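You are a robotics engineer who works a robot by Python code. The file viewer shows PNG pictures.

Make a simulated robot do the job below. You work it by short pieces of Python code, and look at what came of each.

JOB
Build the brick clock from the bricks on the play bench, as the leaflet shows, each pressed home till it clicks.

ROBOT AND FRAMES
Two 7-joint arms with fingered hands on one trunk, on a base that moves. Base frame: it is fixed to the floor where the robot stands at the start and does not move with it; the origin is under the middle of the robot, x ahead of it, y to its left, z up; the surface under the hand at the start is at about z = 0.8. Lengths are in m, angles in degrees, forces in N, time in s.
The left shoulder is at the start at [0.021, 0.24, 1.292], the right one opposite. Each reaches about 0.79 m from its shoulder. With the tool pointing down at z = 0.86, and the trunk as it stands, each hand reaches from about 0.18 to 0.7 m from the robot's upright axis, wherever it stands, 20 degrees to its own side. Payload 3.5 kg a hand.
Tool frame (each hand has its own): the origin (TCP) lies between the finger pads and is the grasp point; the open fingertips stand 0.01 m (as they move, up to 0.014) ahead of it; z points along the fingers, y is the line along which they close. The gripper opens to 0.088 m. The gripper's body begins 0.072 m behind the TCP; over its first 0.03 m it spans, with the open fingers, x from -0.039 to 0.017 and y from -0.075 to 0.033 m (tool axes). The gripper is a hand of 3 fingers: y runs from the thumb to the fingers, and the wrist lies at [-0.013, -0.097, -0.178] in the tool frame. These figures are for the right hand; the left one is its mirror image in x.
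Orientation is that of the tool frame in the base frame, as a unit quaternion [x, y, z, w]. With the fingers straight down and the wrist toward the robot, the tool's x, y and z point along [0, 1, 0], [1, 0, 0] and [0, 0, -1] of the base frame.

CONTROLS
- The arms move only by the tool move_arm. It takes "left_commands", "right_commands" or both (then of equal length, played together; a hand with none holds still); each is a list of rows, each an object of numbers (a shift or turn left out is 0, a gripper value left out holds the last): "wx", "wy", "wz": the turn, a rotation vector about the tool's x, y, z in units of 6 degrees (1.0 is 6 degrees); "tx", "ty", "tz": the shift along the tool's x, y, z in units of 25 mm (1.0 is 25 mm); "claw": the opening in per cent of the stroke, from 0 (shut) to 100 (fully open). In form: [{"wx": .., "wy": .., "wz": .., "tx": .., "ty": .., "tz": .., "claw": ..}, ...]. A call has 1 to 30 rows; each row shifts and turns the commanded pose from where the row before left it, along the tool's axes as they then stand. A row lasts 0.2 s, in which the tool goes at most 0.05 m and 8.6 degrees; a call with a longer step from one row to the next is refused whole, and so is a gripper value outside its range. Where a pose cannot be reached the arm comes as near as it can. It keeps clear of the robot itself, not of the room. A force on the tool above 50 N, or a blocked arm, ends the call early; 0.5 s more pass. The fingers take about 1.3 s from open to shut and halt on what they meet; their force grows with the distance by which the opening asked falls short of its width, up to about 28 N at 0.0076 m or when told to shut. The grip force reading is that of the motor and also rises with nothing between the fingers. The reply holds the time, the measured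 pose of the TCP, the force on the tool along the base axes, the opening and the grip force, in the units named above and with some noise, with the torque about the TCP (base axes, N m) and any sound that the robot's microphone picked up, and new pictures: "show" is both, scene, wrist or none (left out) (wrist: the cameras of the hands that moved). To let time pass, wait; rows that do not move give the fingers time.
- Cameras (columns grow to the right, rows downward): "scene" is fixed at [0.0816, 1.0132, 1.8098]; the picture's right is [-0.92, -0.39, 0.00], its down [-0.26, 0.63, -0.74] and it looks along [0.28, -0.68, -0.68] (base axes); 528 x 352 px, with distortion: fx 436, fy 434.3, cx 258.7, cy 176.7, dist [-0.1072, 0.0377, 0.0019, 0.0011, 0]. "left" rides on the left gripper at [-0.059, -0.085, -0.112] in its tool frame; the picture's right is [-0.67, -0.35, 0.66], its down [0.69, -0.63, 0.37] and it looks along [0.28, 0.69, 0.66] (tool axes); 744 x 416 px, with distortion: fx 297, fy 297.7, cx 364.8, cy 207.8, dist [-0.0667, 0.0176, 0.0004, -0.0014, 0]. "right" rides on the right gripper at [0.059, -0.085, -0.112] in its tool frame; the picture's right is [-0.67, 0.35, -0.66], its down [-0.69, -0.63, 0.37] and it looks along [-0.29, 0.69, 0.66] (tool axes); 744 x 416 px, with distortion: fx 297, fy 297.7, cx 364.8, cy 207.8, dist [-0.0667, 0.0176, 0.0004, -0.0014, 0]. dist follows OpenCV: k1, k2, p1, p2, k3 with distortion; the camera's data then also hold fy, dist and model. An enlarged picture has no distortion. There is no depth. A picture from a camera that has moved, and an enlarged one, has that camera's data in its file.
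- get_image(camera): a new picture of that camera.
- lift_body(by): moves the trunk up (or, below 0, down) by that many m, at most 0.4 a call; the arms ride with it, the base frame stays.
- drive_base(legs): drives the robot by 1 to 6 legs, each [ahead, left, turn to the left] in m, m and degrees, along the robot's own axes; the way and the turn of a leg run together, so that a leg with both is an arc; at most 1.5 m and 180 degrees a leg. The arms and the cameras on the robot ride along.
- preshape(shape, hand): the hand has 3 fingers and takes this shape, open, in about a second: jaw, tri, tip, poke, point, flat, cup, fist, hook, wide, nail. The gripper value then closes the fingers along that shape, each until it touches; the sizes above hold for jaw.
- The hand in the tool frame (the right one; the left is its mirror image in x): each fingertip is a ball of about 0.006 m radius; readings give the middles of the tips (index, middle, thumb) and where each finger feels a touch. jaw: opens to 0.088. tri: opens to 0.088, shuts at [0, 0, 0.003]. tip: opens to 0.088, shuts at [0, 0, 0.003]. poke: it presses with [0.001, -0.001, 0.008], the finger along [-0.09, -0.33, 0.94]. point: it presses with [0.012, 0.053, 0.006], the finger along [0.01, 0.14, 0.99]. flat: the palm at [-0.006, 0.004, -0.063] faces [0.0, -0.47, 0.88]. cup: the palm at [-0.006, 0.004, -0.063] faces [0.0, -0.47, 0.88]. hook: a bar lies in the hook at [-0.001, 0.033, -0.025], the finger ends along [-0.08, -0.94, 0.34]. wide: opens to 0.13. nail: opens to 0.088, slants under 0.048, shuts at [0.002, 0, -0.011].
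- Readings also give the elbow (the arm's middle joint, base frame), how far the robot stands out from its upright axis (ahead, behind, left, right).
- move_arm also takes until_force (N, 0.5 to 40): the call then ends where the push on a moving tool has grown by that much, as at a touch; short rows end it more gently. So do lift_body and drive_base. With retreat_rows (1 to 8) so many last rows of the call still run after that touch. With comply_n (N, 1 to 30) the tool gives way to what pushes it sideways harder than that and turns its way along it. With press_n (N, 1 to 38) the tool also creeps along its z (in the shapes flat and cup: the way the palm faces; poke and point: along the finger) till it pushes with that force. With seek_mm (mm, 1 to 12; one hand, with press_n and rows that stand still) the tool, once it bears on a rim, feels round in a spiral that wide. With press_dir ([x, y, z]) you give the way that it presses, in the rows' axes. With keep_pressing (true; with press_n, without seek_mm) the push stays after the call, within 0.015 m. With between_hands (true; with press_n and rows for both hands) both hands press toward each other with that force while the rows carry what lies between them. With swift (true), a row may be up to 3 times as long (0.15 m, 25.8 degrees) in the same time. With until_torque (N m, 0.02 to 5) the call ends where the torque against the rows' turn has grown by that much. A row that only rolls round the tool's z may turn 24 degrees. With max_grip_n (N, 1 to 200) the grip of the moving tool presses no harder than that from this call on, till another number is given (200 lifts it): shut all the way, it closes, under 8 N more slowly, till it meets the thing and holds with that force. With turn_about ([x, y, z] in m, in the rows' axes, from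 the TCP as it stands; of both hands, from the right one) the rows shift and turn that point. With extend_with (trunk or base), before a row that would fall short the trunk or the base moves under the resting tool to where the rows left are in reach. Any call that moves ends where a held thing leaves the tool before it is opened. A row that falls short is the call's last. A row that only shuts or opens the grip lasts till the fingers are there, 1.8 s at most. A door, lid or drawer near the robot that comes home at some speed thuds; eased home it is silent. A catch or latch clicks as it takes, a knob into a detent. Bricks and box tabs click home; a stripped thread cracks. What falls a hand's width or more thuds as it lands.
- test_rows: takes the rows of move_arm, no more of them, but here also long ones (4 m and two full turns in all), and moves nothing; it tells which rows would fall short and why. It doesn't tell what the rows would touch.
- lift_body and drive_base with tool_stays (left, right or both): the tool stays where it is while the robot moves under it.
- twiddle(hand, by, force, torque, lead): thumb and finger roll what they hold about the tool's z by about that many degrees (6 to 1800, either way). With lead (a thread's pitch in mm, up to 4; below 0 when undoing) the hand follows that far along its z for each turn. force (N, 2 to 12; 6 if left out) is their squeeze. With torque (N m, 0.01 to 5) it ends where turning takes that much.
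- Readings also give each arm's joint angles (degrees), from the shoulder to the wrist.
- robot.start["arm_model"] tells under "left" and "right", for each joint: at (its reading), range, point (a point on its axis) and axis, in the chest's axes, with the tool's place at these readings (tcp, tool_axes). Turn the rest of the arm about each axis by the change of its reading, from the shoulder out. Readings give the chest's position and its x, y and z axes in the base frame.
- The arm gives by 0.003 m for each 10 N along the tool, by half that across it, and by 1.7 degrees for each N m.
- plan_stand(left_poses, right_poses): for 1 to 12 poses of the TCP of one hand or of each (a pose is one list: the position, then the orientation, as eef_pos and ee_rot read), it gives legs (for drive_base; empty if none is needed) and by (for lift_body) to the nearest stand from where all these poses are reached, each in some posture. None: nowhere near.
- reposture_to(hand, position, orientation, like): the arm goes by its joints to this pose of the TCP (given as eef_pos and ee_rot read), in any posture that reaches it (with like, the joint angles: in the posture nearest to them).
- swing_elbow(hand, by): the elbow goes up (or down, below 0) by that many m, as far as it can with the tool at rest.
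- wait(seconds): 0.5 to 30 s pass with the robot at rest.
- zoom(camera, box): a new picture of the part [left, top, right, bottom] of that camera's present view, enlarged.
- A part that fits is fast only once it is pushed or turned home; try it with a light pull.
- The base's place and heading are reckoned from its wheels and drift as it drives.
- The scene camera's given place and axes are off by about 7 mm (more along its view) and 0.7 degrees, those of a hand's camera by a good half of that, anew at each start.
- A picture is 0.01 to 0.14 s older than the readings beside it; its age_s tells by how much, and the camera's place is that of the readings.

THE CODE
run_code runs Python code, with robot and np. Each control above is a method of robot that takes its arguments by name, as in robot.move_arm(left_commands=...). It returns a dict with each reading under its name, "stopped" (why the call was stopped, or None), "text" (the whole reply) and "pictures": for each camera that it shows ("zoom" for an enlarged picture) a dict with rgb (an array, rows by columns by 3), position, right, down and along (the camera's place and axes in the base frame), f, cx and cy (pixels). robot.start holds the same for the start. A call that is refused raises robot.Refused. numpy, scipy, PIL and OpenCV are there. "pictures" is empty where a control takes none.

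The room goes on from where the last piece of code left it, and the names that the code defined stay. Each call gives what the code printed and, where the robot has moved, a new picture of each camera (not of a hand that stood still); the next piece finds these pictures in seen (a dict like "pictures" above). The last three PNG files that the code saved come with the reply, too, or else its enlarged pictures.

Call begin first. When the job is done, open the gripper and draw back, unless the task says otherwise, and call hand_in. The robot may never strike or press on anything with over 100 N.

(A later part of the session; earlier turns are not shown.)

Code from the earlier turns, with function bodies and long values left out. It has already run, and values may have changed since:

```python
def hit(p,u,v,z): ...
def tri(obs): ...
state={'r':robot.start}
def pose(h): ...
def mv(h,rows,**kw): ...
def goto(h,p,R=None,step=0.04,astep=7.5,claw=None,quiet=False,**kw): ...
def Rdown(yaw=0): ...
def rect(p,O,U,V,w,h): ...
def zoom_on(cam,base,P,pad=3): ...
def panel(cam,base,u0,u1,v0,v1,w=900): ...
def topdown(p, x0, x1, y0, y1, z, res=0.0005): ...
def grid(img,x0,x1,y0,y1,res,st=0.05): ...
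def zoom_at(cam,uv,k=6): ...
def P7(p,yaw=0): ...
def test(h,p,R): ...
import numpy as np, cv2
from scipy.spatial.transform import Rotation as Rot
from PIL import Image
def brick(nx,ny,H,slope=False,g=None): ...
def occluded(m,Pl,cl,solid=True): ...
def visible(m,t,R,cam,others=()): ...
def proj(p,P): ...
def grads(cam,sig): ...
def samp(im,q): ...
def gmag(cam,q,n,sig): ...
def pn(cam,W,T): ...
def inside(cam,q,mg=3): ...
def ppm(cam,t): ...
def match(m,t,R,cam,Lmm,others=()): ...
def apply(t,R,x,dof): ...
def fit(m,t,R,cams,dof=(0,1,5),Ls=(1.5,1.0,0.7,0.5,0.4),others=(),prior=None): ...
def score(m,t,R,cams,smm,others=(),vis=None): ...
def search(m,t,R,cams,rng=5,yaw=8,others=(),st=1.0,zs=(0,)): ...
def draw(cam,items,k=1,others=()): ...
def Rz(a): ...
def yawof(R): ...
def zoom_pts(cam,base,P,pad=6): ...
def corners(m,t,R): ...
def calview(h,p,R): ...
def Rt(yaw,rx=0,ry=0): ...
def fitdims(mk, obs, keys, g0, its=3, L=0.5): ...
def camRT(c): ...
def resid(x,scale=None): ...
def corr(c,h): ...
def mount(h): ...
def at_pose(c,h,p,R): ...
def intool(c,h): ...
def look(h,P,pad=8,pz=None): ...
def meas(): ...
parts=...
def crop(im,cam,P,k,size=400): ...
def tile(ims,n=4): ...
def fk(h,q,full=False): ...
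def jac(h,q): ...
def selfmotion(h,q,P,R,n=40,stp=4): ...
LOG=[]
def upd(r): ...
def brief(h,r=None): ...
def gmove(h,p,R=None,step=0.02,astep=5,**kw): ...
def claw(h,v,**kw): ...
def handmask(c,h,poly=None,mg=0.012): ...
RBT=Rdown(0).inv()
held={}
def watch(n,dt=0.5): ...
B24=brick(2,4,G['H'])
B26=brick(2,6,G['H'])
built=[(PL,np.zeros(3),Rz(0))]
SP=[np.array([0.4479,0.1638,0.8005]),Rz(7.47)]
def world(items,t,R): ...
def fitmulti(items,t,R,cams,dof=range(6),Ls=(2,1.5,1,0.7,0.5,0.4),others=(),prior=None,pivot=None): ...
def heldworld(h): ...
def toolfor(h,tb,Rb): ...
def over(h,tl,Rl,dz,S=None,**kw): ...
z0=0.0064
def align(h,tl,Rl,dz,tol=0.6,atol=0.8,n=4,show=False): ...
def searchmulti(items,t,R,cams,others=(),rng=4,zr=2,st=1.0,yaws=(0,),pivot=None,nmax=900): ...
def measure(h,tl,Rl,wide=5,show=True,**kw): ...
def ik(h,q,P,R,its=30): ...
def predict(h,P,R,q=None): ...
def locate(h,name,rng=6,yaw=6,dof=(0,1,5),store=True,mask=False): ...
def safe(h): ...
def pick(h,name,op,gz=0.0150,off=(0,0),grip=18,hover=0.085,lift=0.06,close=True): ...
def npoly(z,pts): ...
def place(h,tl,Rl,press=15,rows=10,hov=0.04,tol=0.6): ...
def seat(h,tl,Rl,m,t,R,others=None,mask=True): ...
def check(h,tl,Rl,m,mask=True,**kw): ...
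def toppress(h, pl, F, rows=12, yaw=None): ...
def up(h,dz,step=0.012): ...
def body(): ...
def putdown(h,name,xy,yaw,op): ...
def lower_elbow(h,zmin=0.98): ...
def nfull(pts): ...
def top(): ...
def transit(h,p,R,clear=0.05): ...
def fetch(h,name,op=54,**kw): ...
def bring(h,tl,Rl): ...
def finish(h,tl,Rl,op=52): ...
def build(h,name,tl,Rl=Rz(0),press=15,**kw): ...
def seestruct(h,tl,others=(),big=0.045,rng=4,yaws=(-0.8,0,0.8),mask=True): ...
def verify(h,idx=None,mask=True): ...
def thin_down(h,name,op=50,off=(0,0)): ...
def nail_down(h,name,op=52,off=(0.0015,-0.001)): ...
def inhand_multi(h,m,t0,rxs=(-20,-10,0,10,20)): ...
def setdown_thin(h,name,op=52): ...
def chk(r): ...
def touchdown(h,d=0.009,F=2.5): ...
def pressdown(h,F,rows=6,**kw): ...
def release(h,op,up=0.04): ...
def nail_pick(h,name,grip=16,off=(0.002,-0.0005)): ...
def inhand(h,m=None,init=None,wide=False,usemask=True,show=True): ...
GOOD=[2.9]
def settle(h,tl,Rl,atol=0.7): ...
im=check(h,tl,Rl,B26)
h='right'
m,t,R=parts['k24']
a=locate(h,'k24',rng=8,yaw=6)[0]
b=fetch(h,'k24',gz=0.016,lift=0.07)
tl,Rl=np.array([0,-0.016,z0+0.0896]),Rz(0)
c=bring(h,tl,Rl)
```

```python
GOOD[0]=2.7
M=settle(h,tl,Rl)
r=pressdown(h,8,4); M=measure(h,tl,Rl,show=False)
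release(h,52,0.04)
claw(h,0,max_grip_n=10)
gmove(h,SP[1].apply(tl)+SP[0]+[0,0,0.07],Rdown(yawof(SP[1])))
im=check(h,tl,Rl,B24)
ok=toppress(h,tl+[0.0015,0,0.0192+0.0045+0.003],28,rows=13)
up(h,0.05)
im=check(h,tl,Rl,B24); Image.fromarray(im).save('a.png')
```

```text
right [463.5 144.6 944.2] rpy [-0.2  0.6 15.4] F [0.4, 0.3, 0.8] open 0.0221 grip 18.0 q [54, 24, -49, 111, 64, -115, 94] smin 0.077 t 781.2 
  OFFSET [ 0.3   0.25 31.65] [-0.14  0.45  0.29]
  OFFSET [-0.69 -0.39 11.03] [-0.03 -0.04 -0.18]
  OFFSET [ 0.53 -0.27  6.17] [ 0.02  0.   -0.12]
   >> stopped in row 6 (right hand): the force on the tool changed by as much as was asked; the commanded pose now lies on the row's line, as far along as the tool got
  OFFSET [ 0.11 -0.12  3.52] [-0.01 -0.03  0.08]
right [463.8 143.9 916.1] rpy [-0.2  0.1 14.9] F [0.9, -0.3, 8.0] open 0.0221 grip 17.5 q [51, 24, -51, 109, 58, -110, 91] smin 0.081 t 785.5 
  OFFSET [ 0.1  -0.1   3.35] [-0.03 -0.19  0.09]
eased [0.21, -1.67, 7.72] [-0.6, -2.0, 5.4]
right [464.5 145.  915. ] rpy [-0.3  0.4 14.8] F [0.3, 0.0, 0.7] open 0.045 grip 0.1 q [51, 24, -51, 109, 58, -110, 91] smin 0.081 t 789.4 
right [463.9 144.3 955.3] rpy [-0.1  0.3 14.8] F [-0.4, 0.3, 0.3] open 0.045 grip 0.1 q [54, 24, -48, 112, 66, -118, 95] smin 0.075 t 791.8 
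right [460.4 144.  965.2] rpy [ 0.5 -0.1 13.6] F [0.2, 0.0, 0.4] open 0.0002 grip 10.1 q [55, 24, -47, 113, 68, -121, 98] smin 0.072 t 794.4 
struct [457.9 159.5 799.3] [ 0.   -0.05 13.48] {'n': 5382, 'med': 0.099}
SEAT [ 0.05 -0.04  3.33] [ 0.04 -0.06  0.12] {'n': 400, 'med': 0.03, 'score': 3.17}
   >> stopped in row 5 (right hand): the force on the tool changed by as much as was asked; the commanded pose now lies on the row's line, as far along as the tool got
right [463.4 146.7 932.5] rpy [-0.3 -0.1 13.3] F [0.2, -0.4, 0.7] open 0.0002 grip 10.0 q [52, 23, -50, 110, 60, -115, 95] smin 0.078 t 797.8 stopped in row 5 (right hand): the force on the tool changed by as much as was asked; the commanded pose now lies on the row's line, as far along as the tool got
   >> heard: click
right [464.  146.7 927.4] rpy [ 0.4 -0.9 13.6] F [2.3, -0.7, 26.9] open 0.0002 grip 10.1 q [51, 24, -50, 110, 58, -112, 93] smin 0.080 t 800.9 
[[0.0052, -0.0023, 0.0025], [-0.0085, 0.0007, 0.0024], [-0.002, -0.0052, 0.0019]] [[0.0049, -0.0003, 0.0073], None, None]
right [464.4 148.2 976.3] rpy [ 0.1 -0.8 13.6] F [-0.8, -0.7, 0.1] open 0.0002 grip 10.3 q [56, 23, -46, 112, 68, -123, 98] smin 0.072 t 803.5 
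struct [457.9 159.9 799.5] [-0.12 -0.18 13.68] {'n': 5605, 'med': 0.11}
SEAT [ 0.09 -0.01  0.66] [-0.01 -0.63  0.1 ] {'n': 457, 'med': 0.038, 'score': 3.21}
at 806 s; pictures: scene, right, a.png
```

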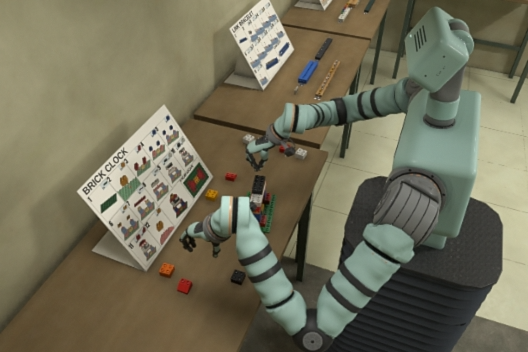

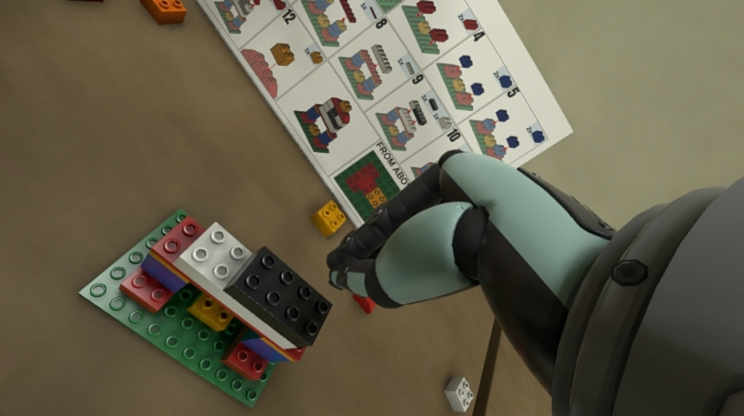

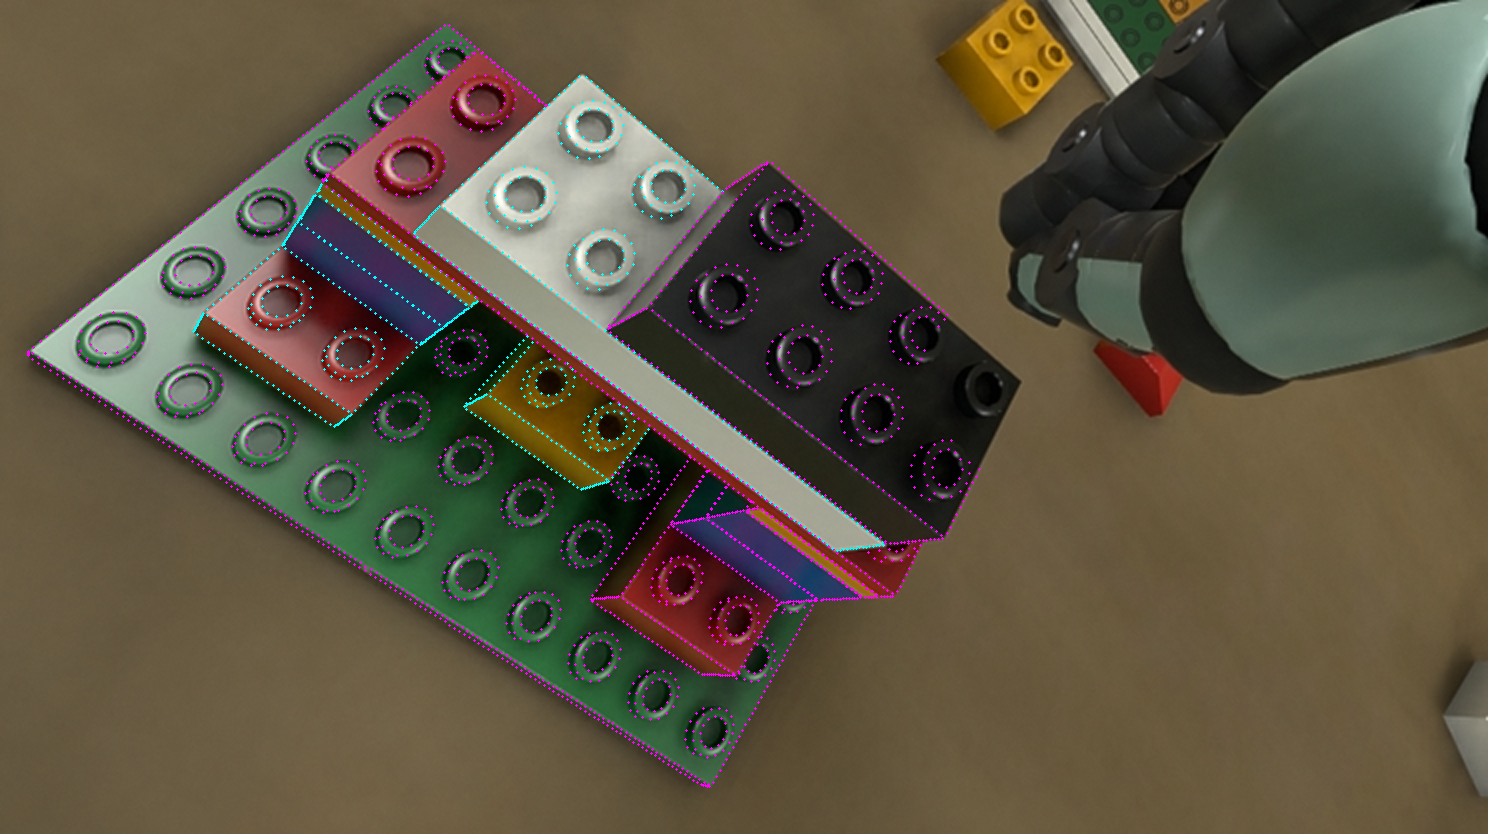

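```python
built.append((B24,tl,Rl)); claw(h,54)
def inhand(h,m=None,init=None,wide=False,usemask=True,show=True):
    m=m or held[h][0]; t0,R0=init or held[h][1:]
    c=look(h,corners(m,t0,R0),14,pz=(np.zeros(3),Rdown(0)))
    if usemask: handmask(c,h)
    p,Rw=pose(h); Q=(Rw*RBT).inv()
    oth=[(mm,Q.apply(tt-p),Q*RR) for mm,tt,RR in world(built[-4:],*SP)]
    oth=[o for o in oth if np.linalg.norm(o[1]-t0)<0.07 and o[1][2]+o[0]['H']>t0[2]+0.006]
    best=None
    for drx in (0,-3,3):
        t,R=t0,Rot.from_euler('x',drx,degrees=True)*R0
        if wide: t,R=search(m,t,R,[c],rng=3,yaw=wide,zs=(-2,0,2),others=oth)
        t,R,info=fit(m,t,R,[c],dof=range(6),Ls=(2,1.5,1,0.7,0.5,0.4,0.3),prior=np.array([.1,.1,.1,.1,.1,.1]),others=oth)
        if best is None or info['score']>best[2]['score']: best=(t,R,info)
        if info['score']>GOOD[0]: break
    t,R,info=best; held[h]=[m,t,R]
    if show or info['score']<GOOD[0]: print('in hand',(t*1e3).round(2),R.as_euler('xyz',degrees=True).round(2),info)
    return crop(draw(c,[(m,t,R)],2,others=oth),c,corners(m,t,R),2)
def settle(h,tl,Rl,side=0,atol=0.9):
    s=np.array([0,side*0.001,0])
    chk(over(h,tl+3*s,Rl,0.032,step=0.012)); safe(h)
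    M=measure(h,tl,Rl,show=False)
    if side: 
        chk(over(h,tl+3*s,Rl,0.024,S=(M['t'],M['R']),step=0.005,quiet=True)); M=measure(h,tl,Rl,show=False)
        if M['e'][1]*side<0.001: raise RuntimeError('too near neighbour')
    chk(over(h,tl+2.5*s,Rl,0.008,S=(M['t'],M['R']),step=0.005,quiet=True,until_force=4)); safe(h)
    M=align(h,tl+0.4*s,Rl,0.007,atol=atol,n=4,tol=0.65)
    if np.linalg.norm(M['e'][:2])>0.0015: raise RuntimeError('not aligned')
    SP[0]=np.array([M['t'][0],M['t'][1],SP[0][2]]);SP[1]=Rz(yawof(M['R']))
    touchdown(h,0.009,3); M=measure(h,tl,Rl,show=False)
    for i in range(6):
        a=M['eR'].as_euler('xyz',degrees=True)
        if M['e'][2]<0.0041 and abs(a[2])<2 and np.linalg.norm(M['e'][:2])<0.001: return M
        if abs(a[2])>1.5 or np.linalg.norm(M['e'][:2])>0.0008:
            over(h,tl,Rl,0.0055,S=(M['t'],M['R']),step=0.004,astep=1,quiet=True)
        else: touchdown(h,0.006,3.5)
        M=measure(h,tl,Rl,show=False)
    Image.fromarray(M['im2']).save('err.png'); raise RuntimeError('not in lead-in')
def build(h,name,tl,Rl=Rz(0),side=0,press=15,**kw):
    a=fetch(h,name,**kw); b=bring(h,tl+[0,side*0.003,0],Rl); M=settle(h,tl,Rl,side)
    r=pressdown(h,press,10); M=measure(h,tl,Rl)
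    if 'click' not in r['text']:
        Image.fromarray(M['im2']).save('a.png'); raise RuntimeError('no click')
    im=finish(h,tl,Rl); Image.fromarray(im).save('a.png')
build('right','w3',np.array([0,0.032,z0+0.0896]),side=1,gz=0.016,op=52,lift=0.07)
```

```text
right [ 421.9 -151.   886. ] rpy [ 0.2  0.1 -6.3] F [0.1, 0.2, 0.5] open 0.0467 grip 0.0 q [11, 55, -17, 127, 56, -93, 78] smin 0.071 t 814.2 
w3 [ 424.  -153.3  800. ] [ 0.    0.   -6.41] {'n': 343, 'med': 0.025, 'score': 3.25}
w3 [ 423.6 -154.1  799.9] [ 0.    0.   -6.34] {'n': 322, 'med': 0.034, 'score': 2.73}
right [ 423.8 -154.3  817.4] rpy [-0.2 -0.1 -6.3] F [0.4, 1.1, -0.4] open 0.0461 grip 0.1 q [8, 50, -23, 118, 43, -81, 71] smin 0.080 t 818.3 
right [ 423.7 -154.4  817.5] rpy [-0.2 -0.1 -6.5] F [0.1, 0.2, 0.1] open 0.0259 grip 18.0 q [8, 50, -22, 118, 42, -81, 71] smin 0.080 t 820.6 
[[0.0055, 0.0186, 0.003], [-0.0089, 0.02, 0.0023], [-0.0002, -0.0191, 0.0016]]
right [ 420.8 -156.1  889.1] rpy [-0.2 -0.1 -6.3] F [0.1, -1.2, -0.4] open 0.0258 grip 17.9 q [11, 55, -17, 127, 56, -93, 77] smin 0.071 t 822.9 
in hand [ -1.21   0.27 -16.02] [ 0.08  0.17 -1.94] {'n': 222, 'med': 0.03, 'score': 3.08}
in hand [ -1.25  -0.07 -16.02] [-0.13  0.3  -1.11] {'n': 224, 'med': 0.024, 'score': 3.29}
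right [449.6 194.2 943.4] rpy [ 0.   0.2 14.6] F [0.1, -0.2, -0.2] open 0.0258 grip 18.2 q [56, 16, -52, 107, 62, -119, 100] smin 0.078 t 829.6 
  OFFSET [-0.79  2.28 31.15] [-0.01  0.4  -0.24]
  OFFSET [ 1.05  2.52 23.78] [-0.    0.02 -0.28]
  OFFSET [-0.68  2.39  8.3 ] [0.4  0.18 0.19]
  OFFSET [0.08 0.07 7.3 ] [-0.02  0.26  0.02]
   >> stopped in row 5 (right hand): the force on the tool changed by as much as was asked; the commanded pose now lies on the row's line, as far along as the tool got
  OFFSET [0.77 1.2  4.51] [ 0.    0.3  -0.19]
  OFFSET [-0.16 -0.52  4.86] [ 0.22 -0.07 -0.12]
   >> stopped in row 5 (right hand): the force on the tool changed by as much as was asked; the commanded pose now lies on the row's line, as far along as the tool got
  OFFSET [-0.03 -0.15  3.35] [-0.09 -0.09 -0.15]
   >> heard: click
right [449.9 190.5 912.3] rpy [-0.6 -1.3 14.8] F [0.6, -2.2, 13.2] open 0.0253 grip 17.9 q [53, 17, -55, 105, 54, -111, 96] smin 0.083 t 838.0 
in hand [ -1.47   0.44 -14.87] [ 0.93  0.72 -1.07] {'n': 225, 'med': 0.034, 'score': 2.94}
struct [456.4 158.9 801.5] [-0.28 -0.08 13.6 ] {'n': 6239, 'med': 0.093}
  OFFSET [0.11 0.09 0.06] [ 0.66 -0.52  0.11]
eased [-0.15, -1.72, 14.12] [1.6, 1.4, 7.0]
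right [450.1 188.7 912.2] rpy [-0.5 -1.  15. ] F [-0.4, -0.5, 0.4] open 0.045 grip 0.0 q [53, 17, -55, 106, 54, -112, 96] smin 0.082 t 841.5 
right [451.3 189.  967. ] rpy [-0.5 -1.  15. ] F [-0.5, -0.3, 0.2] open 0.045 grip 0.0 q [57, 16, -49, 109, 65, -124, 100] smin 0.073 t 844.0 
struct [457.2 159.6 799. ] [-0.15  0.02 13.75] {'n': 6198, 'med': 0.099}
SEAT [-0.46  0.16  0.51] [0.49 0.03 0.02] {'n': 319, 'med': 0.039, 'score': 3.02}
at 844 s; pictures: scene, right, a.png
```

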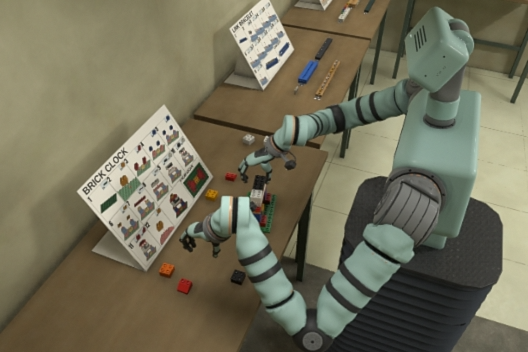

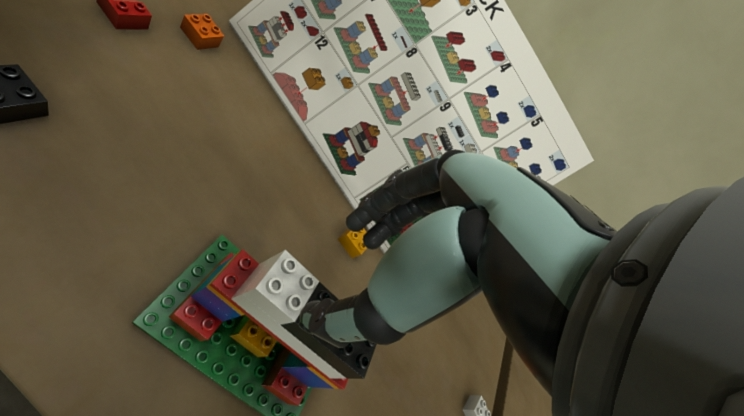

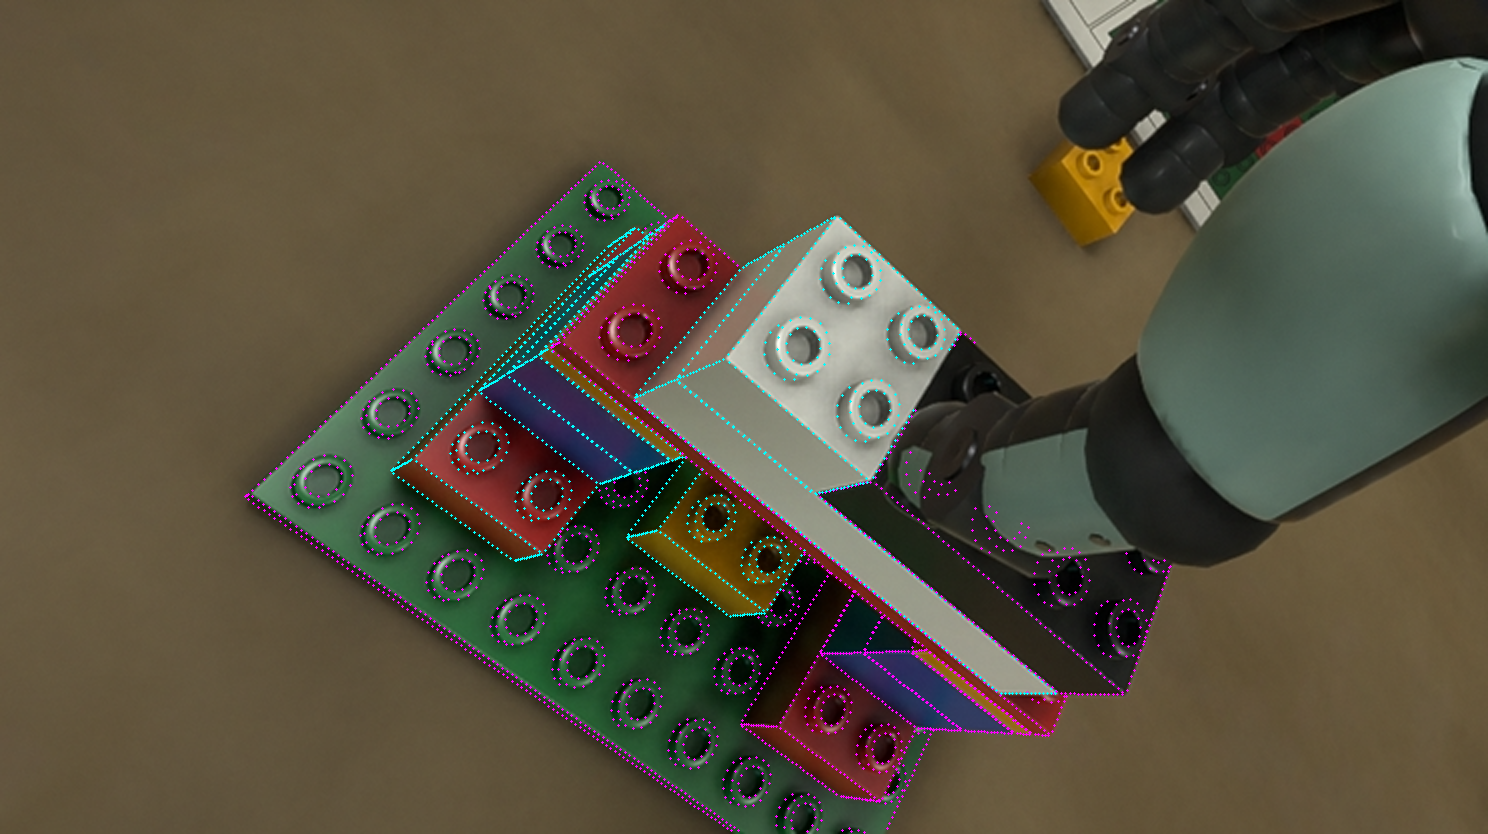

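```python
build('right','w2',np.array([0,0.032,z0+0.1088]),side=0,gz=0.016,op=52,lift=0.07)
```

```text
right [ 555.3 -176.1  883.9] rpy [-0.  -0.2  6.2] F [0.0, -0.4, 0.3] open 0.045 grip 0.1 q [31, 50, -20, 94, 65, -77, 43] smin 0.087 t 849.8 
w2 [ 557.2 -177.6  799.8] [0.  0.  6.3] {'n': 342, 'med': 0.029, 'score': 3.24}
w2 [ 557.9 -177.4  800.2] [0.   0.   6.35] {'n': 317, 'med': 0.027, 'score': 2.81}
right [ 557.9 -177.6  815.9] rpy [0.2 0.2 6.2] F [-0.1, -0.3, 0.6] open 0.045 grip 0.0 q [29, 45, -23, 85, 57, -66, 36] smin 0.078 t 853.6 
right [ 558.  -177.5  816.4] rpy [0.2 0.2 6.2] F [-0.1, -0.6, 0.1] open 0.0239 grip 18.3 q [29, 45, -23, 85, 57, -66, 36] smin 0.078 t 855.9 
[[0.0066, 0.0167, 0.0031], [-0.0095, 0.0172, 0.0026], [0.0001, -0.0207, 0.0021]]
right [ 556.6 -179.1  885.5] rpy [ 0.2 -0.   6.2] F [-0.3, -0.1, -0.1] open 0.0236 grip 17.9 q [31, 50, -21, 93, 65, -76, 42] smin 0.087 t 858.2 
in hand [ -2.46   0.7  -14.81] [ 2.27  0.54 -1.26] {'n': 215, 'med': 0.03, 'score': 3.03}
in hand [ -2.46   0.43 -14.89] [ 1.54  0.18 -1.91] {'n': 216, 'med': 0.028, 'score': 3.18}
right [454.2 189.9 962.2] rpy [-1.7  0.1 15.4] F [-0.7, -0.7, 0.5] open 0.0231 grip 17.2 q [59, 17, -52, 107, 67, -122, 101] smin 0.075 t 864.7 
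  OFFSET [ 0.78 -2.76 31.87] [-1.33 -0.14 -1.52]
  OFFSET [-0.06  0.06  8.05] [-0.08 -0.03  1.17]
  OFFSET [-0.06  0.2   7.18] [-0.1   0.06  0.12]
   >> stopped in row 7 (right hand): the force on the tool changed by as much as was asked; the commanded pose now lies on the row's line, as far along as the tool got
  OFFSET [-0.25 -0.15  3.5 ] [-0.34 -0.02 -0.02]
   >> heard: click
right [451.3 191.  929. ] rpy [-0.5 -0.1 15.8] F [2.2, -1.3, 16.2] open 0.0234 grip 18.0 q [56, 18, -54, 106, 59, -114, 97] smin 0.081 t 870.7 
in hand [ -2.51  -0.77 -13.67] [ 0.01 -0.54 -1.54] {'n': 212, 'med': 0.024, 'score': 2.99}
struct [456.7 158.4 800.4] [-0.2  -0.03 13.91] {'n': 6335, 'med': 0.09}
  OFFSET [ 0.24 -0.39 -0.18] [-0.29 -0.62  0.32]
eased [1.97, -1.1, 15.23] [0.9, -0.4, 6.3]
right [453.3 192.3 929.7] rpy [-0.4  0.1 15.8] F [-0.4, 0.0, -0.2] open 0.045 grip 0.0 q [56, 18, -54, 106, 60, -114, 97] smin 0.081 t 874.6 
right [453.5 190.9 984.9] rpy [-0.4  0.1 15.8] F [0.8, -0.9, 0.9] open 0.045 grip 0.1 q [61, 17, -49, 108, 70, -125, 102] smin 0.073 t 877.3 
struct [457.2 160.6 799.8] [-0.07 -0.06 13.1 ] {'n': 6582, 'med': 0.103}
SEAT [-0.09 -0.18  0.04] [-0.07 -0.49  0.24] {'n': 309, 'med': 0.028, 'score': 2.98}
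at 877 s; pictures: scene, right, a.png
```

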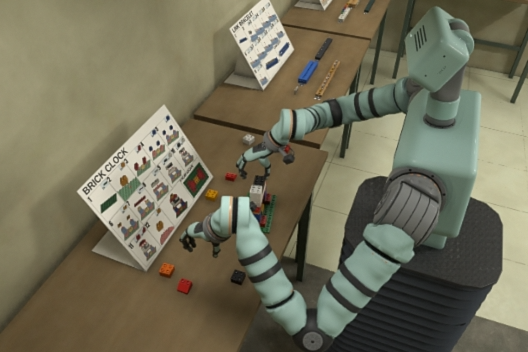

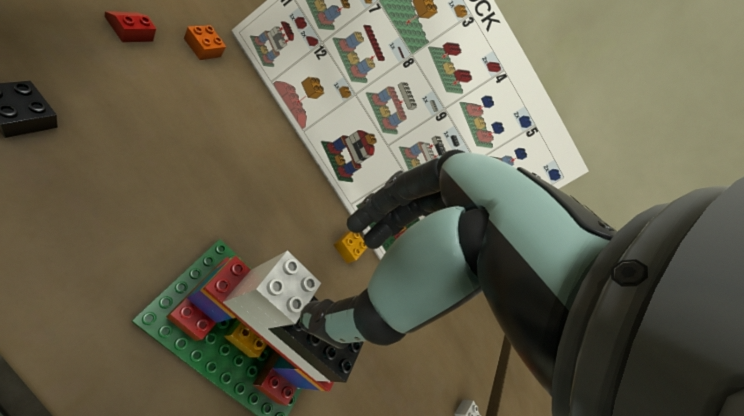

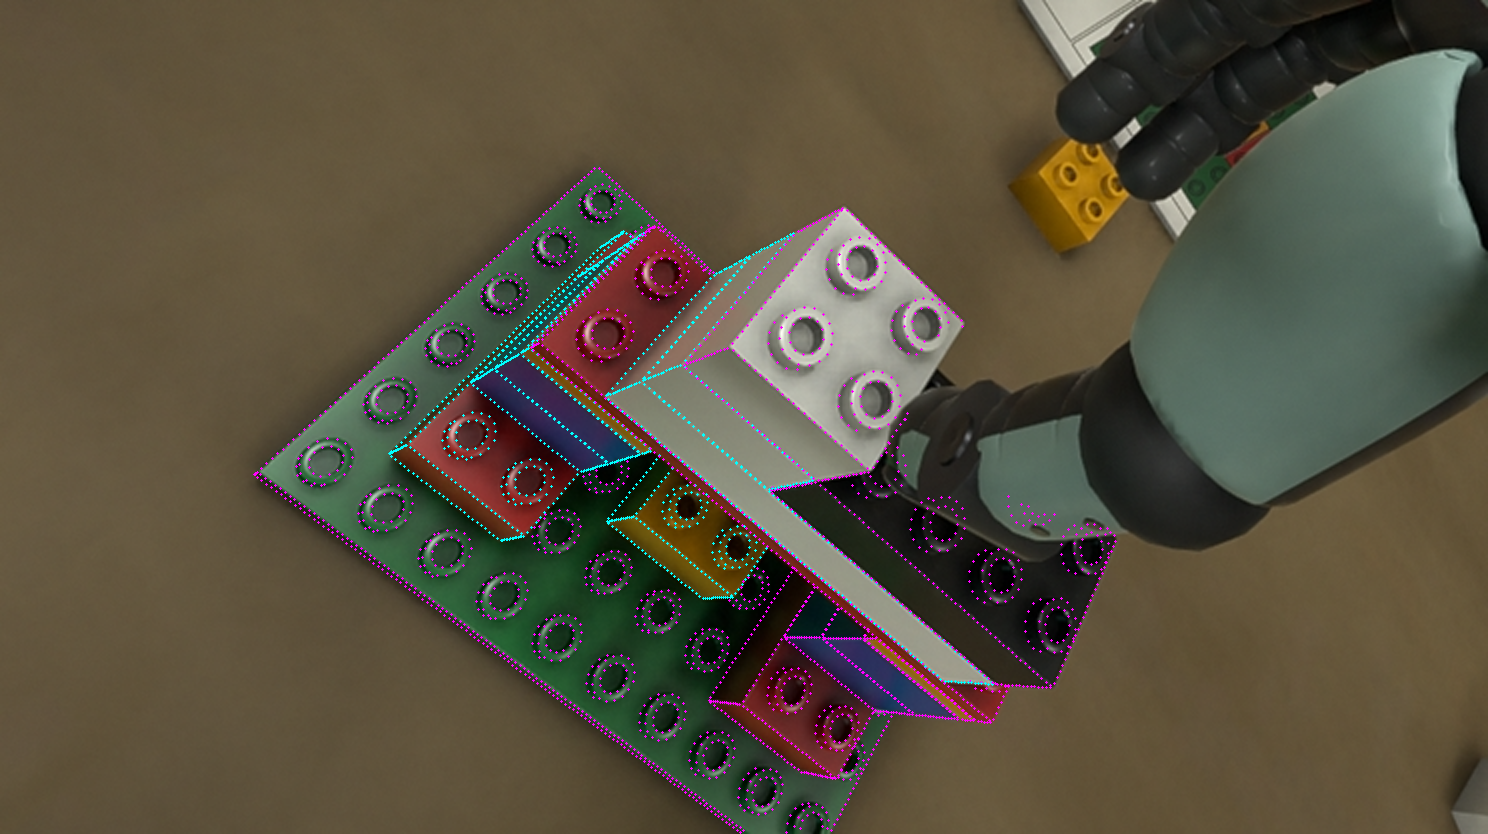

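```python
gmove('right',[0.46,0.10,1.01],Rdown(8),step=0.03); gmove('right',[0.48,-0.14,1.0],Rdown(0),step=0.035)
h='left'
a=fetch(h,'k22',gz=0.016,lift=0.08); Image.fromarray(a).save('a.png')
gmove(h,[0.44,0.36,0.99],Rdown(12),step=0.025)
q=predict(h,[0.457,0.16,0.99],Rdown(13)); P,R=fk(h,q)
for qq,s,e in selfmotion(h,q,P,R,n=7,stp=12): print(qq.round(0),round(s,3),e.round(3))
```

```text
right [ 459.    99.  1009.4] rpy [ 0.2 -0.1  8.3] F [0.0, -0.1, -0.9] open 0.0457 grip 0.0 q [57, 30, -42, 119, 81, -132, 109] smin 0.062 t 878.7 
right [ 479.1 -138.7 1001.1] rpy [ 0.1  0.2 -0.1] F [-0.3, 0.5, 0.0] open 0.0457 grip 0.0 q [31, 56, -12, 121, 80, -110, 76] smin 0.074 t 881.3 
left [411.1 410.1 883.6] rpy [0.1 0.4 2.7] F [-1.3, 0.5, 0.1] open 0.0471 grip 0.0 q [8, 33, -10, 129, 53, -108, 66] smin 0.069 t 885.5 
k22 [410.1 411.3 799.9] [0.   0.   2.53] {'n': 322, 'med': 0.053, 'score': 2.8}
k22 [411.  410.7 801.7] [0.   0.   2.53] {'n': 317, 'med': 0.043, 'score': 2.53}
left [409.2 410.9 817. ] rpy [-0.3 -0.2  2.8] F [-0.1, 0.4, 0.3] open 0.0471 grip 0.1 q [3, 32, -14, 121, 39, -89, 58] smin 0.080 t 889.4 
left [409.1 410.5 816.6] rpy [-0.3 -0.2  2.8] F [-0.8, 0.5, -0.4] open 0.0225 grip 17.8 q [3, 32, -14, 121, 39, -89, 58] smin 0.080 t 891.7 
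[[-0.0041, 0.0159, 0.0033], [0.0105, 0.0158, 0.0032], [0.0003, -0.0219, 0.0013]]
left [406.3 411.6 895.2] rpy [-0.2 -0.1  2.3] F [-0.8, 0.2, -0.5] open 0.0218 grip 17.9 q [8, 33, -8, 131, 55, -110, 66] smin 0.066 t 894.1 
in hand [ -2.93   2.38 -15.45] [ 1.36  0.75 -4.86] {'n': 215, 'med': 0.042, 'score': 2.85}
left [439.9 358.8 990.6] rpy [-0.  -0.3 12.3] F [0.9, 0.3, -0.1] open 0.0219 grip 18.6 q [29, 16, -7, 131, 77, -164, 104] smin 0.024 t 896.2 
predict [  44.   -3.  -30.  109.   64. -166.  124.] smin 0.053 err 0.0000
[  64.   21.  -52.  110.   90. -153.  148.] 0.044 [0.324 0.417 1.067]
[  59.   16.  -47.  110.   89. -161.  148.] 0.032 [0.309 0.403 1.04 ]
[  54.   11.  -41.  109.   88. -169.  147.] 0.018 [0.292 0.385 1.015]
[  51.    7.  -38.  109.   86. -173.  145.] 0.012 [0.279 0.369 1.   ]
[  48.    3.  -35.  109.   79. -173.  139.] 0.023 [0.265 0.353 0.988]
[  46.    0.  -32.  109.   71. -169.  131.] 0.038 [0.255 0.341 0.98 ]
[  44.   -3.  -30.  109.   64. -166.  124.] 0.053 [0.245 0.329 0.974]
[  43.   -6.  -28.  109.   56. -162.  116.] 0.067 [0.235 0.317 0.969]
[  41.   -9.  -26.  109.   48. -158.  109.] 0.079 [0.225 0.304 0.966]
[  40.  -12.  -24.  109.   41. -154.  102.] 0.089 [0.215 0.291 0.963]
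[  38.  -15.  -22.  108.   33. -150.   94.] 0.097 [0.205 0.278 0.962]
[  37.  -18.  -20.  108.   26. -145.   87.] 0.101 [0.194 0.264 0.962]
[  35.  -22.  -18.  108.   18. -141.   80.] 0.102 [0.183 0.249 0.964]
at 896 s; pictures: scene, right, left, a.png
```

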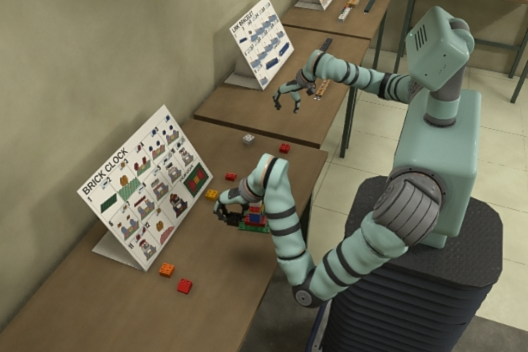

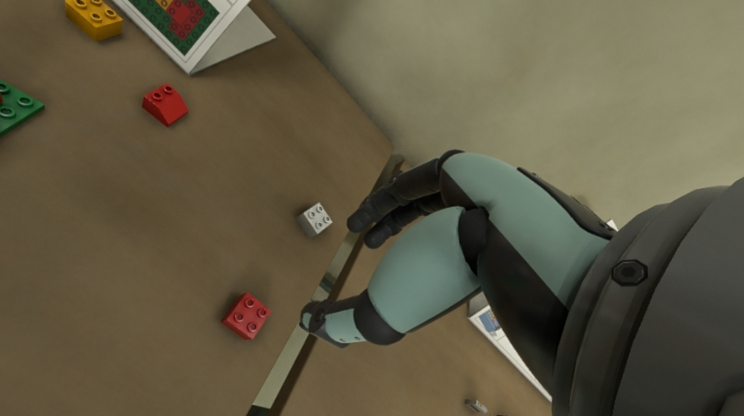

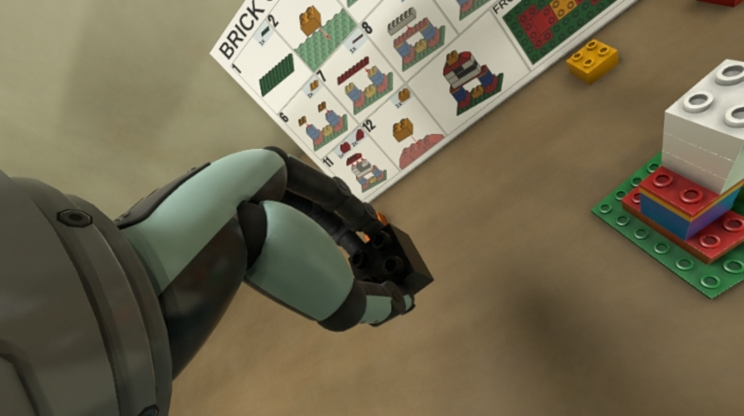

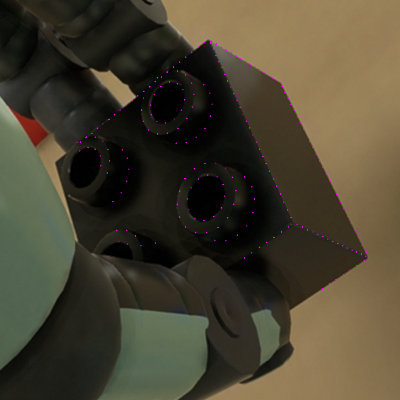

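```python
print(state['r']['left_elbow'])
upd(robot.swing_elbow(hand=h,by=0.15)); brief(h); print(state['r']['left_elbow']); inhand(h,wide=6)
for P in ([0.457,0.16,0.995],[0.457,0.16,0.93]):
    q=predict(h,P,Rdown(13)); print(fk(h,q,True)[2][3])
```

```text
[0.1984, 0.4533, 0.9424]
left [440.4 359.3 990.5] rpy [ 0.1 -0.3 12.3] F [0.2, -0.5, -0.2] open 0.0219 grip 18.1 q [46, 58, -38, 132, 83, -125, 120] smin 0.057 t 897.6 
[0.2324, 0.6072, 1.0956]
in hand [ -3.13   0.46 -15.53] [ 1.77  0.46 -0.3 ] {'n': 221, 'med': 0.037, 'score': 2.99}
predict [  71.   26.  -59.  110.   92. -143.  149.] smin 0.058 err 0.0000
[0.3393 0.4294 1.1067]
predict [  61.   22.  -60.  107.   74. -135.  139.] smin 0.062 err 0.0000
[0.3132 0.4283 1.0507]
at 898 s; pictures: scene, 1355_zoom.png
```

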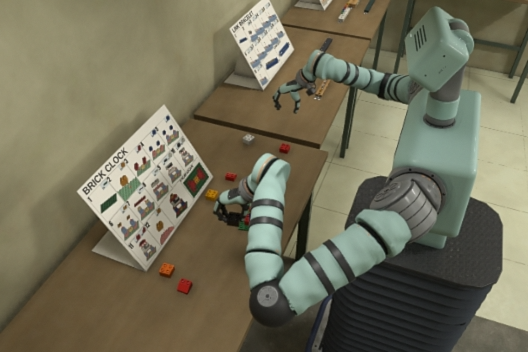

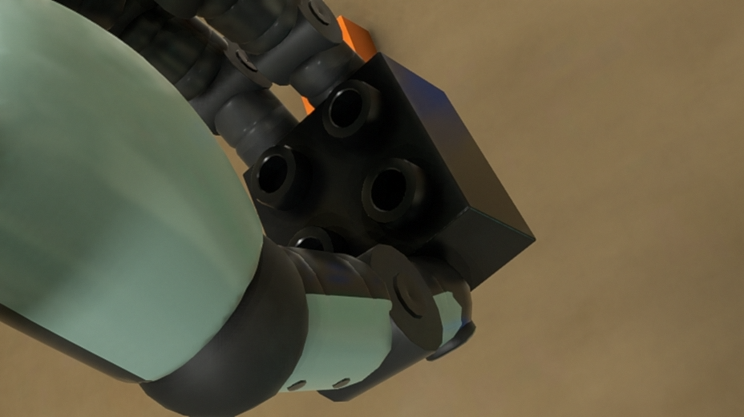

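```python
upd(robot.lift_body(by=0.10,tool_stays='both')); body(); brief('left'); brief('right')
tl,Rl=np.array([0,0,z0+0.1088]),Rz(0)
b=bring(h,tl+[0,-0.003,0],Rl); brief(h)
GOOD[0]=2.5
M=settle(h,tl,Rl,side=-1)
r=pressdown(h,15,10); M=measure(h,tl,Rl)
Image.fromarray(M['im2']).save('a.png')
```

```text
chest [-0.0201, 0.1477, 1.2985] pitch 1.2 travel [-0.373, 0.081] elbows [0.1847, 0.5931, 1.1439] [0.1425, -0.2918, 1.1044] base [0.0056, 0.1488, -0.1] out [0.534, 0.23, 0.516, 0.519]
left [440.5 360.2 989.6] rpy [ 0.1 -0.3 12.2] F [-0.4, 0.2, 0.4] open 0.021 grip 17.8 q [34, 51, -46, 120, 56, -105, 106] smin 0.073 t 899.8 
right [ 479.4 -137.7  998.5] rpy [ 0.1  0.2 -0.1] F [0.1, 0.6, 0.0] open 0.0457 grip 0.0 q [21, 46, -18, 111, 60, -93, 62] smin 0.085 t 899.8 
in hand [ -3.13   0.66 -15.55] [ 0.32  1.27 -2.81] {'n': 215, 'med': 0.028, 'score': 2.91}
left [460.1 156.6 989.9] rpy [-1.6 -0.4 13.1] F [0.0, -0.8, -0.4] open 0.0209 grip 17.5 q [48, 17, -55, 99, 55, -123, 123] smin 0.081 t 902.1 
left [461.9 158.8 962.9] rpy [-0.3 -1.1 16.3] F [0.3, 0.0, -0.4] open 0.0205 grip 18.1 q [47, 15, -58, 95, 50, -122, 124] smin 0.087 t 903.1 
  OFFSET [ 0.42 -2.49 31.46] [0.37 0.23 0.65]
  OFFSET [ 0.21 -2.81 23.15] [ 0.49 -0.18  1.26]
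  OFFSET [-0.41 -2.84  8.16] [-0.27  0.29 -0.16]
  OFFSET [0.27 0.14 7.43] [-0.17 -0.17  0.42]
   >> stopped in row 7 (left hand): the force on the tool changed by as much as was asked; the commanded pose now lies on the row's line, as far along as the tool got
  OFFSET [-0.18  0.03  3.29] [0.39 0.14 0.19]
   >> heard: click
left [460.9 160.5 930.1] rpy [-0.9 -1.7 14.6] F [-0.6, -0.8, 16.5] open 0.0221 grip 17.7 q [46, 17, -62, 92, 45, -111, 122] smin 0.093 t 909.7 
in hand [ -3.63   1.29 -13.33] [ 1.1   1.85 -0.88] {'n': 199, 'med': 0.039, 'score': 2.38}
struct [457.7 160.9 801.4] [ 0.07  0.07 13.23] {'n': 5924, 'med': 0.089}
  OFFSET [-0.34  0.02  0.08] [0.19 0.08 0.42]
at 910 s; pictures: scene, left, a.png
```

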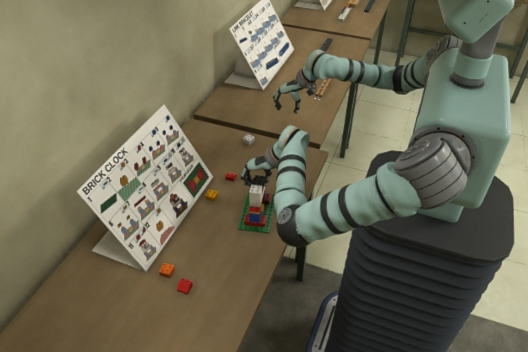

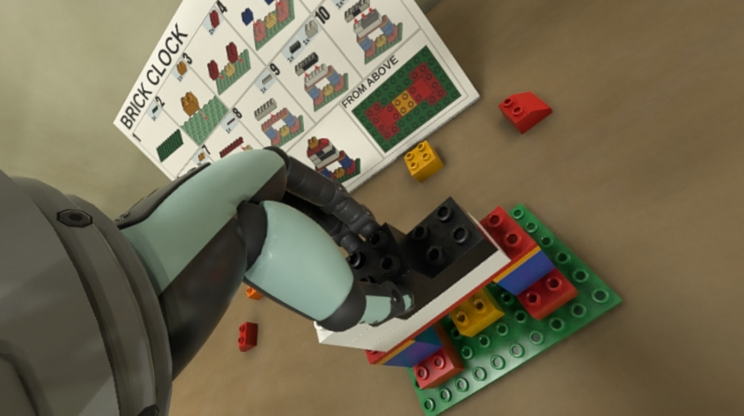

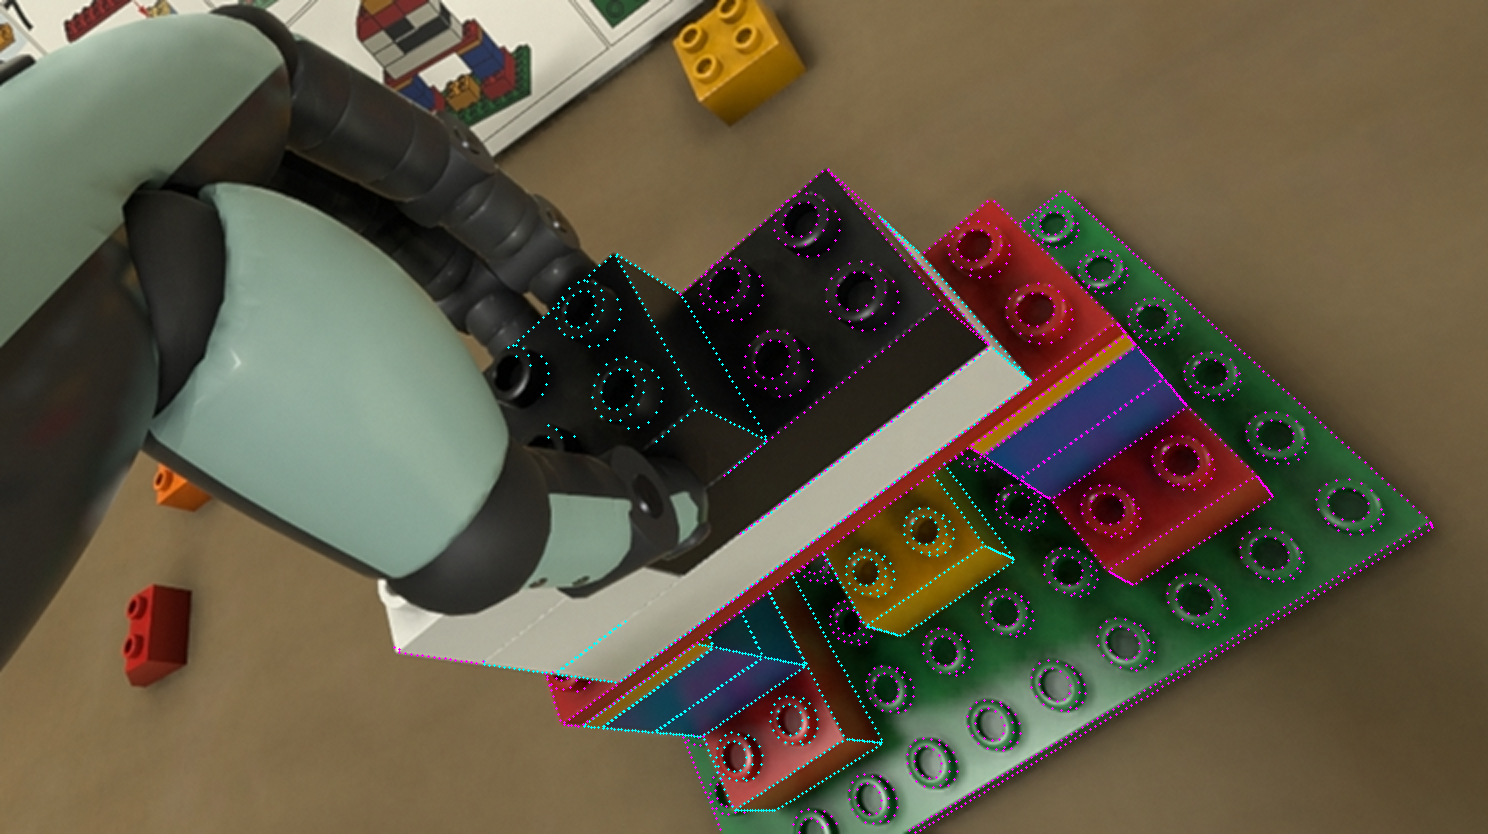

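```python
im=finish(h,tl,Rl)
gmove('left',[0.46,0.30,1.0],Rdown(5),step=0.03); gmove('left',[0.48,0.48,0.99],Rdown(0),step=0.035)
upd(robot.lift_body(by=-0.10,tool_stays='both')); body(); brief('left'); brief('right')
GOOD[0]=2.7
build('right','w1',np.array([0,-0.032,z0+0.1088]),side=-1,gz=0.016,op=52,lift=0.08)
```

```text
eased [-0.35, -1.38, 15.67] [0.8, -1.4, 6.9]
left [460.8 160.1 930.7] rpy [-0.7 -1.7 14.6] F [0.2, -0.8, 0.4] open 0.0457 grip 0.1 q [46, 16, -62, 92, 45, -112, 122] smin 0.093 t 914.1 
left [460.2 160.6 985.5] rpy [-0.9 -1.7 14.6] F [-0.9, -0.2, -0.2] open 0.0457 grip 0.0 q [47, 16, -56, 99, 53, -124, 124] smin 0.082 t 916.7 
struct [458.2 160.  802. ] [-0.04  0.04 12.97] {'n': 6161, 'med': 0.106}
SEAT [-0.2   0.18 -0.03] [0.14 0.26 0.25] {'n': 264, 'med': 0.06, 'score': 2.84}
left [461.2 300.  999.2] rpy [0.2 0.2 4.8] F [-0.1, -0.8, -0.5] open 0.0457 grip 0.1 q [40, 43, -49, 115, 57, -105, 101] smin 0.077 t 918.3 
left [478.3 480.5 989.3] rpy [-0.   0.2 -0.2] F [0.0, 0.5, -0.7] open 0.0457 grip 0.1 q [29, 68, -40, 108, 61, -67, 66] smin 0.077 t 920.5 
chest [-0.0003, 0.1499, 1.1982] pitch 5.1 travel [-0.274, 0.181] elbows [0.1535, 0.669, 1.1719] [0.1826, -0.323, 1.0558] base [0.0056, 0.1488, -0.1] out [0.535, 0.23, 0.59, 0.546]
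left [478.  478.7 990.1] rpy [-0.2  0.   0. ] F [0.3, -0.4, -0.7] open 0.0457 grip 0.1 q [37, 81, -33, 119, 78, -76, 72] smin 0.073 t 922.7 
right [ 479.4 -137.6 1001.1] rpy [ 0.2  0.2 -0.1] F [-0.8, 0.9, 1.1] open 0.0457 grip 0.1 q [31, 55, -12, 121, 80, -111, 76] smin 0.074 t 922.7 
right [ 629.6 -158.5  884.3] rpy [ -0.    0.2 -14.8] F [-0.4, 0.3, 0.0] open 0.0457 grip 0.0 q [45, 38, -25, 75, 51, -83, 64] smin 0.093 t 926.8 
w1 [ 631.8 -159.8  799.6] [  0.     0.   -14.71] {'n': 343, 'med': 0.025, 'score': 3.29}
w1 [ 631.9 -159.   799.8] [  0.     0.   -14.82] {'n': 315, 'med': 0.031, 'score': 2.81}
right [ 630.8 -159.9  815.5] rpy [ -0.    0.3 -14.8] F [-0.6, -0.1, 0.5] open 0.0457 grip 0.1 q [44, 35, -29, 65, 43, -70, 60] smin 0.080 t 930.5 
right [ 630.9 -159.6  815.8] rpy [ -0.    0.3 -14.8] F [-0.7, 0.0, -0.7] open 0.0259 grip 18.0 q [44, 35, -29, 65, 43, -70, 60] smin 0.080 t 932.8 
[[0.0041, 0.0181, 0.0031], [-0.0088, 0.0191, 0.0029], [0.0, -0.0202, 0.0021]]
right [ 631.8 -161.2  896.2] rpy [ -0.    0.3 -14.8] F [0.6, 0.0, -0.1] open 0.0247 grip 17.8 q [46, 38, -24, 76, 52, -86, 64] smin 0.094 t 935.3 
in hand [ -1.43   0.6  -15.23] [ 0.45 -0.49  0.08] {'n': 223, 'med': 0.033, 'score': 3.02}
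in hand [ -1.63   0.48 -15.  ] [1.   0.68 0.93] {'n': 227, 'med': 0.031, 'score': 3.26}
right [468.8 125.  960.6] rpy [-0.9 -1.  12. ] F [0.2, -0.4, 0.4] open 0.0249 grip 17.5 q [50, 22, -42, 114, 64, -123, 94] smin 0.071 t 941.7 
  OFFSET [ 0.3  -4.76 31.96] [ 0.21 -0.08 -0.12]
  OFFSET [ 0.34 -3.17 24.34] [-0.26 -0.09 -0.12]
  OFFSET [ 0.08 -1.48  7.11] [ 0.15  0.06 -0.29]
  OFFSET [0.05 0.07 7.53] [0.16 0.1  0.31]
   >> stopped in row 6 (right hand): the force on the tool changed by as much as was asked; the commanded pose now lies on the row's line, as far along as the tool got
  OFFSET [ 0.38 -0.55  4.63] [0.03 0.28 0.52]
   >> stopped in row 4 (right hand): the force on the tool changed by as much as was asked; the commanded pose now lies on the row's line, as far along as the tool got
  OFFSET [-0.24  0.05  3.72] [-0.59 -0.08 -0.03]
   >> heard: click
right [467.2 129.2 929.2] rpy [-1.  -0.9 12.5] F [1.4, -0.2, 15.2] open 0.0262 grip 17.7 q [47, 22, -46, 111, 57, -115, 90] smin 0.078 t 949.6 
in hand [ -1.91   0.41 -13.15] [0.95 0.85 0.36] {'n': 164, 'med': 0.033, 'score': 3.32}
struct [458.8 160.  800.3] [-0.13 -0.02 12.75] {'n': 6530, 'med': 0.109}
  OFFSET [-0.21  0.05  0.42] [ 0.08 -0.08  0.1 ]
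eased [1.5, -0.1, 15.11] [1.5, 0.3, 7.7]
right [466.5 128.8 931.2] rpy [-1.  -0.8 12.5] F [-0.2, 0.1, 0.5] open 0.0451 grip 0.1 q [48, 22, -45, 111, 57, -116, 91] smin 0.077 t 953.5 
right [465.5 129.2 986.7] rpy [-1.  -0.8 12.5] F [0.8, -0.2, -0.3] open 0.0451 grip 0.1 q [52, 21, -40, 114, 69, -130, 97] smin 0.066 t 956.0 
struct [459.4 159.8 799.7] [-0.05 -0.08 12.87] {'n': 6554, 'med': 0.116}
SEAT [-0.14  0.12  0.42] [0.19 0.07 0.13] {'n': 259, 'med': 0.024, 'score': 3.3}
at 956 s; pictures: scene, right, left, a.png
```

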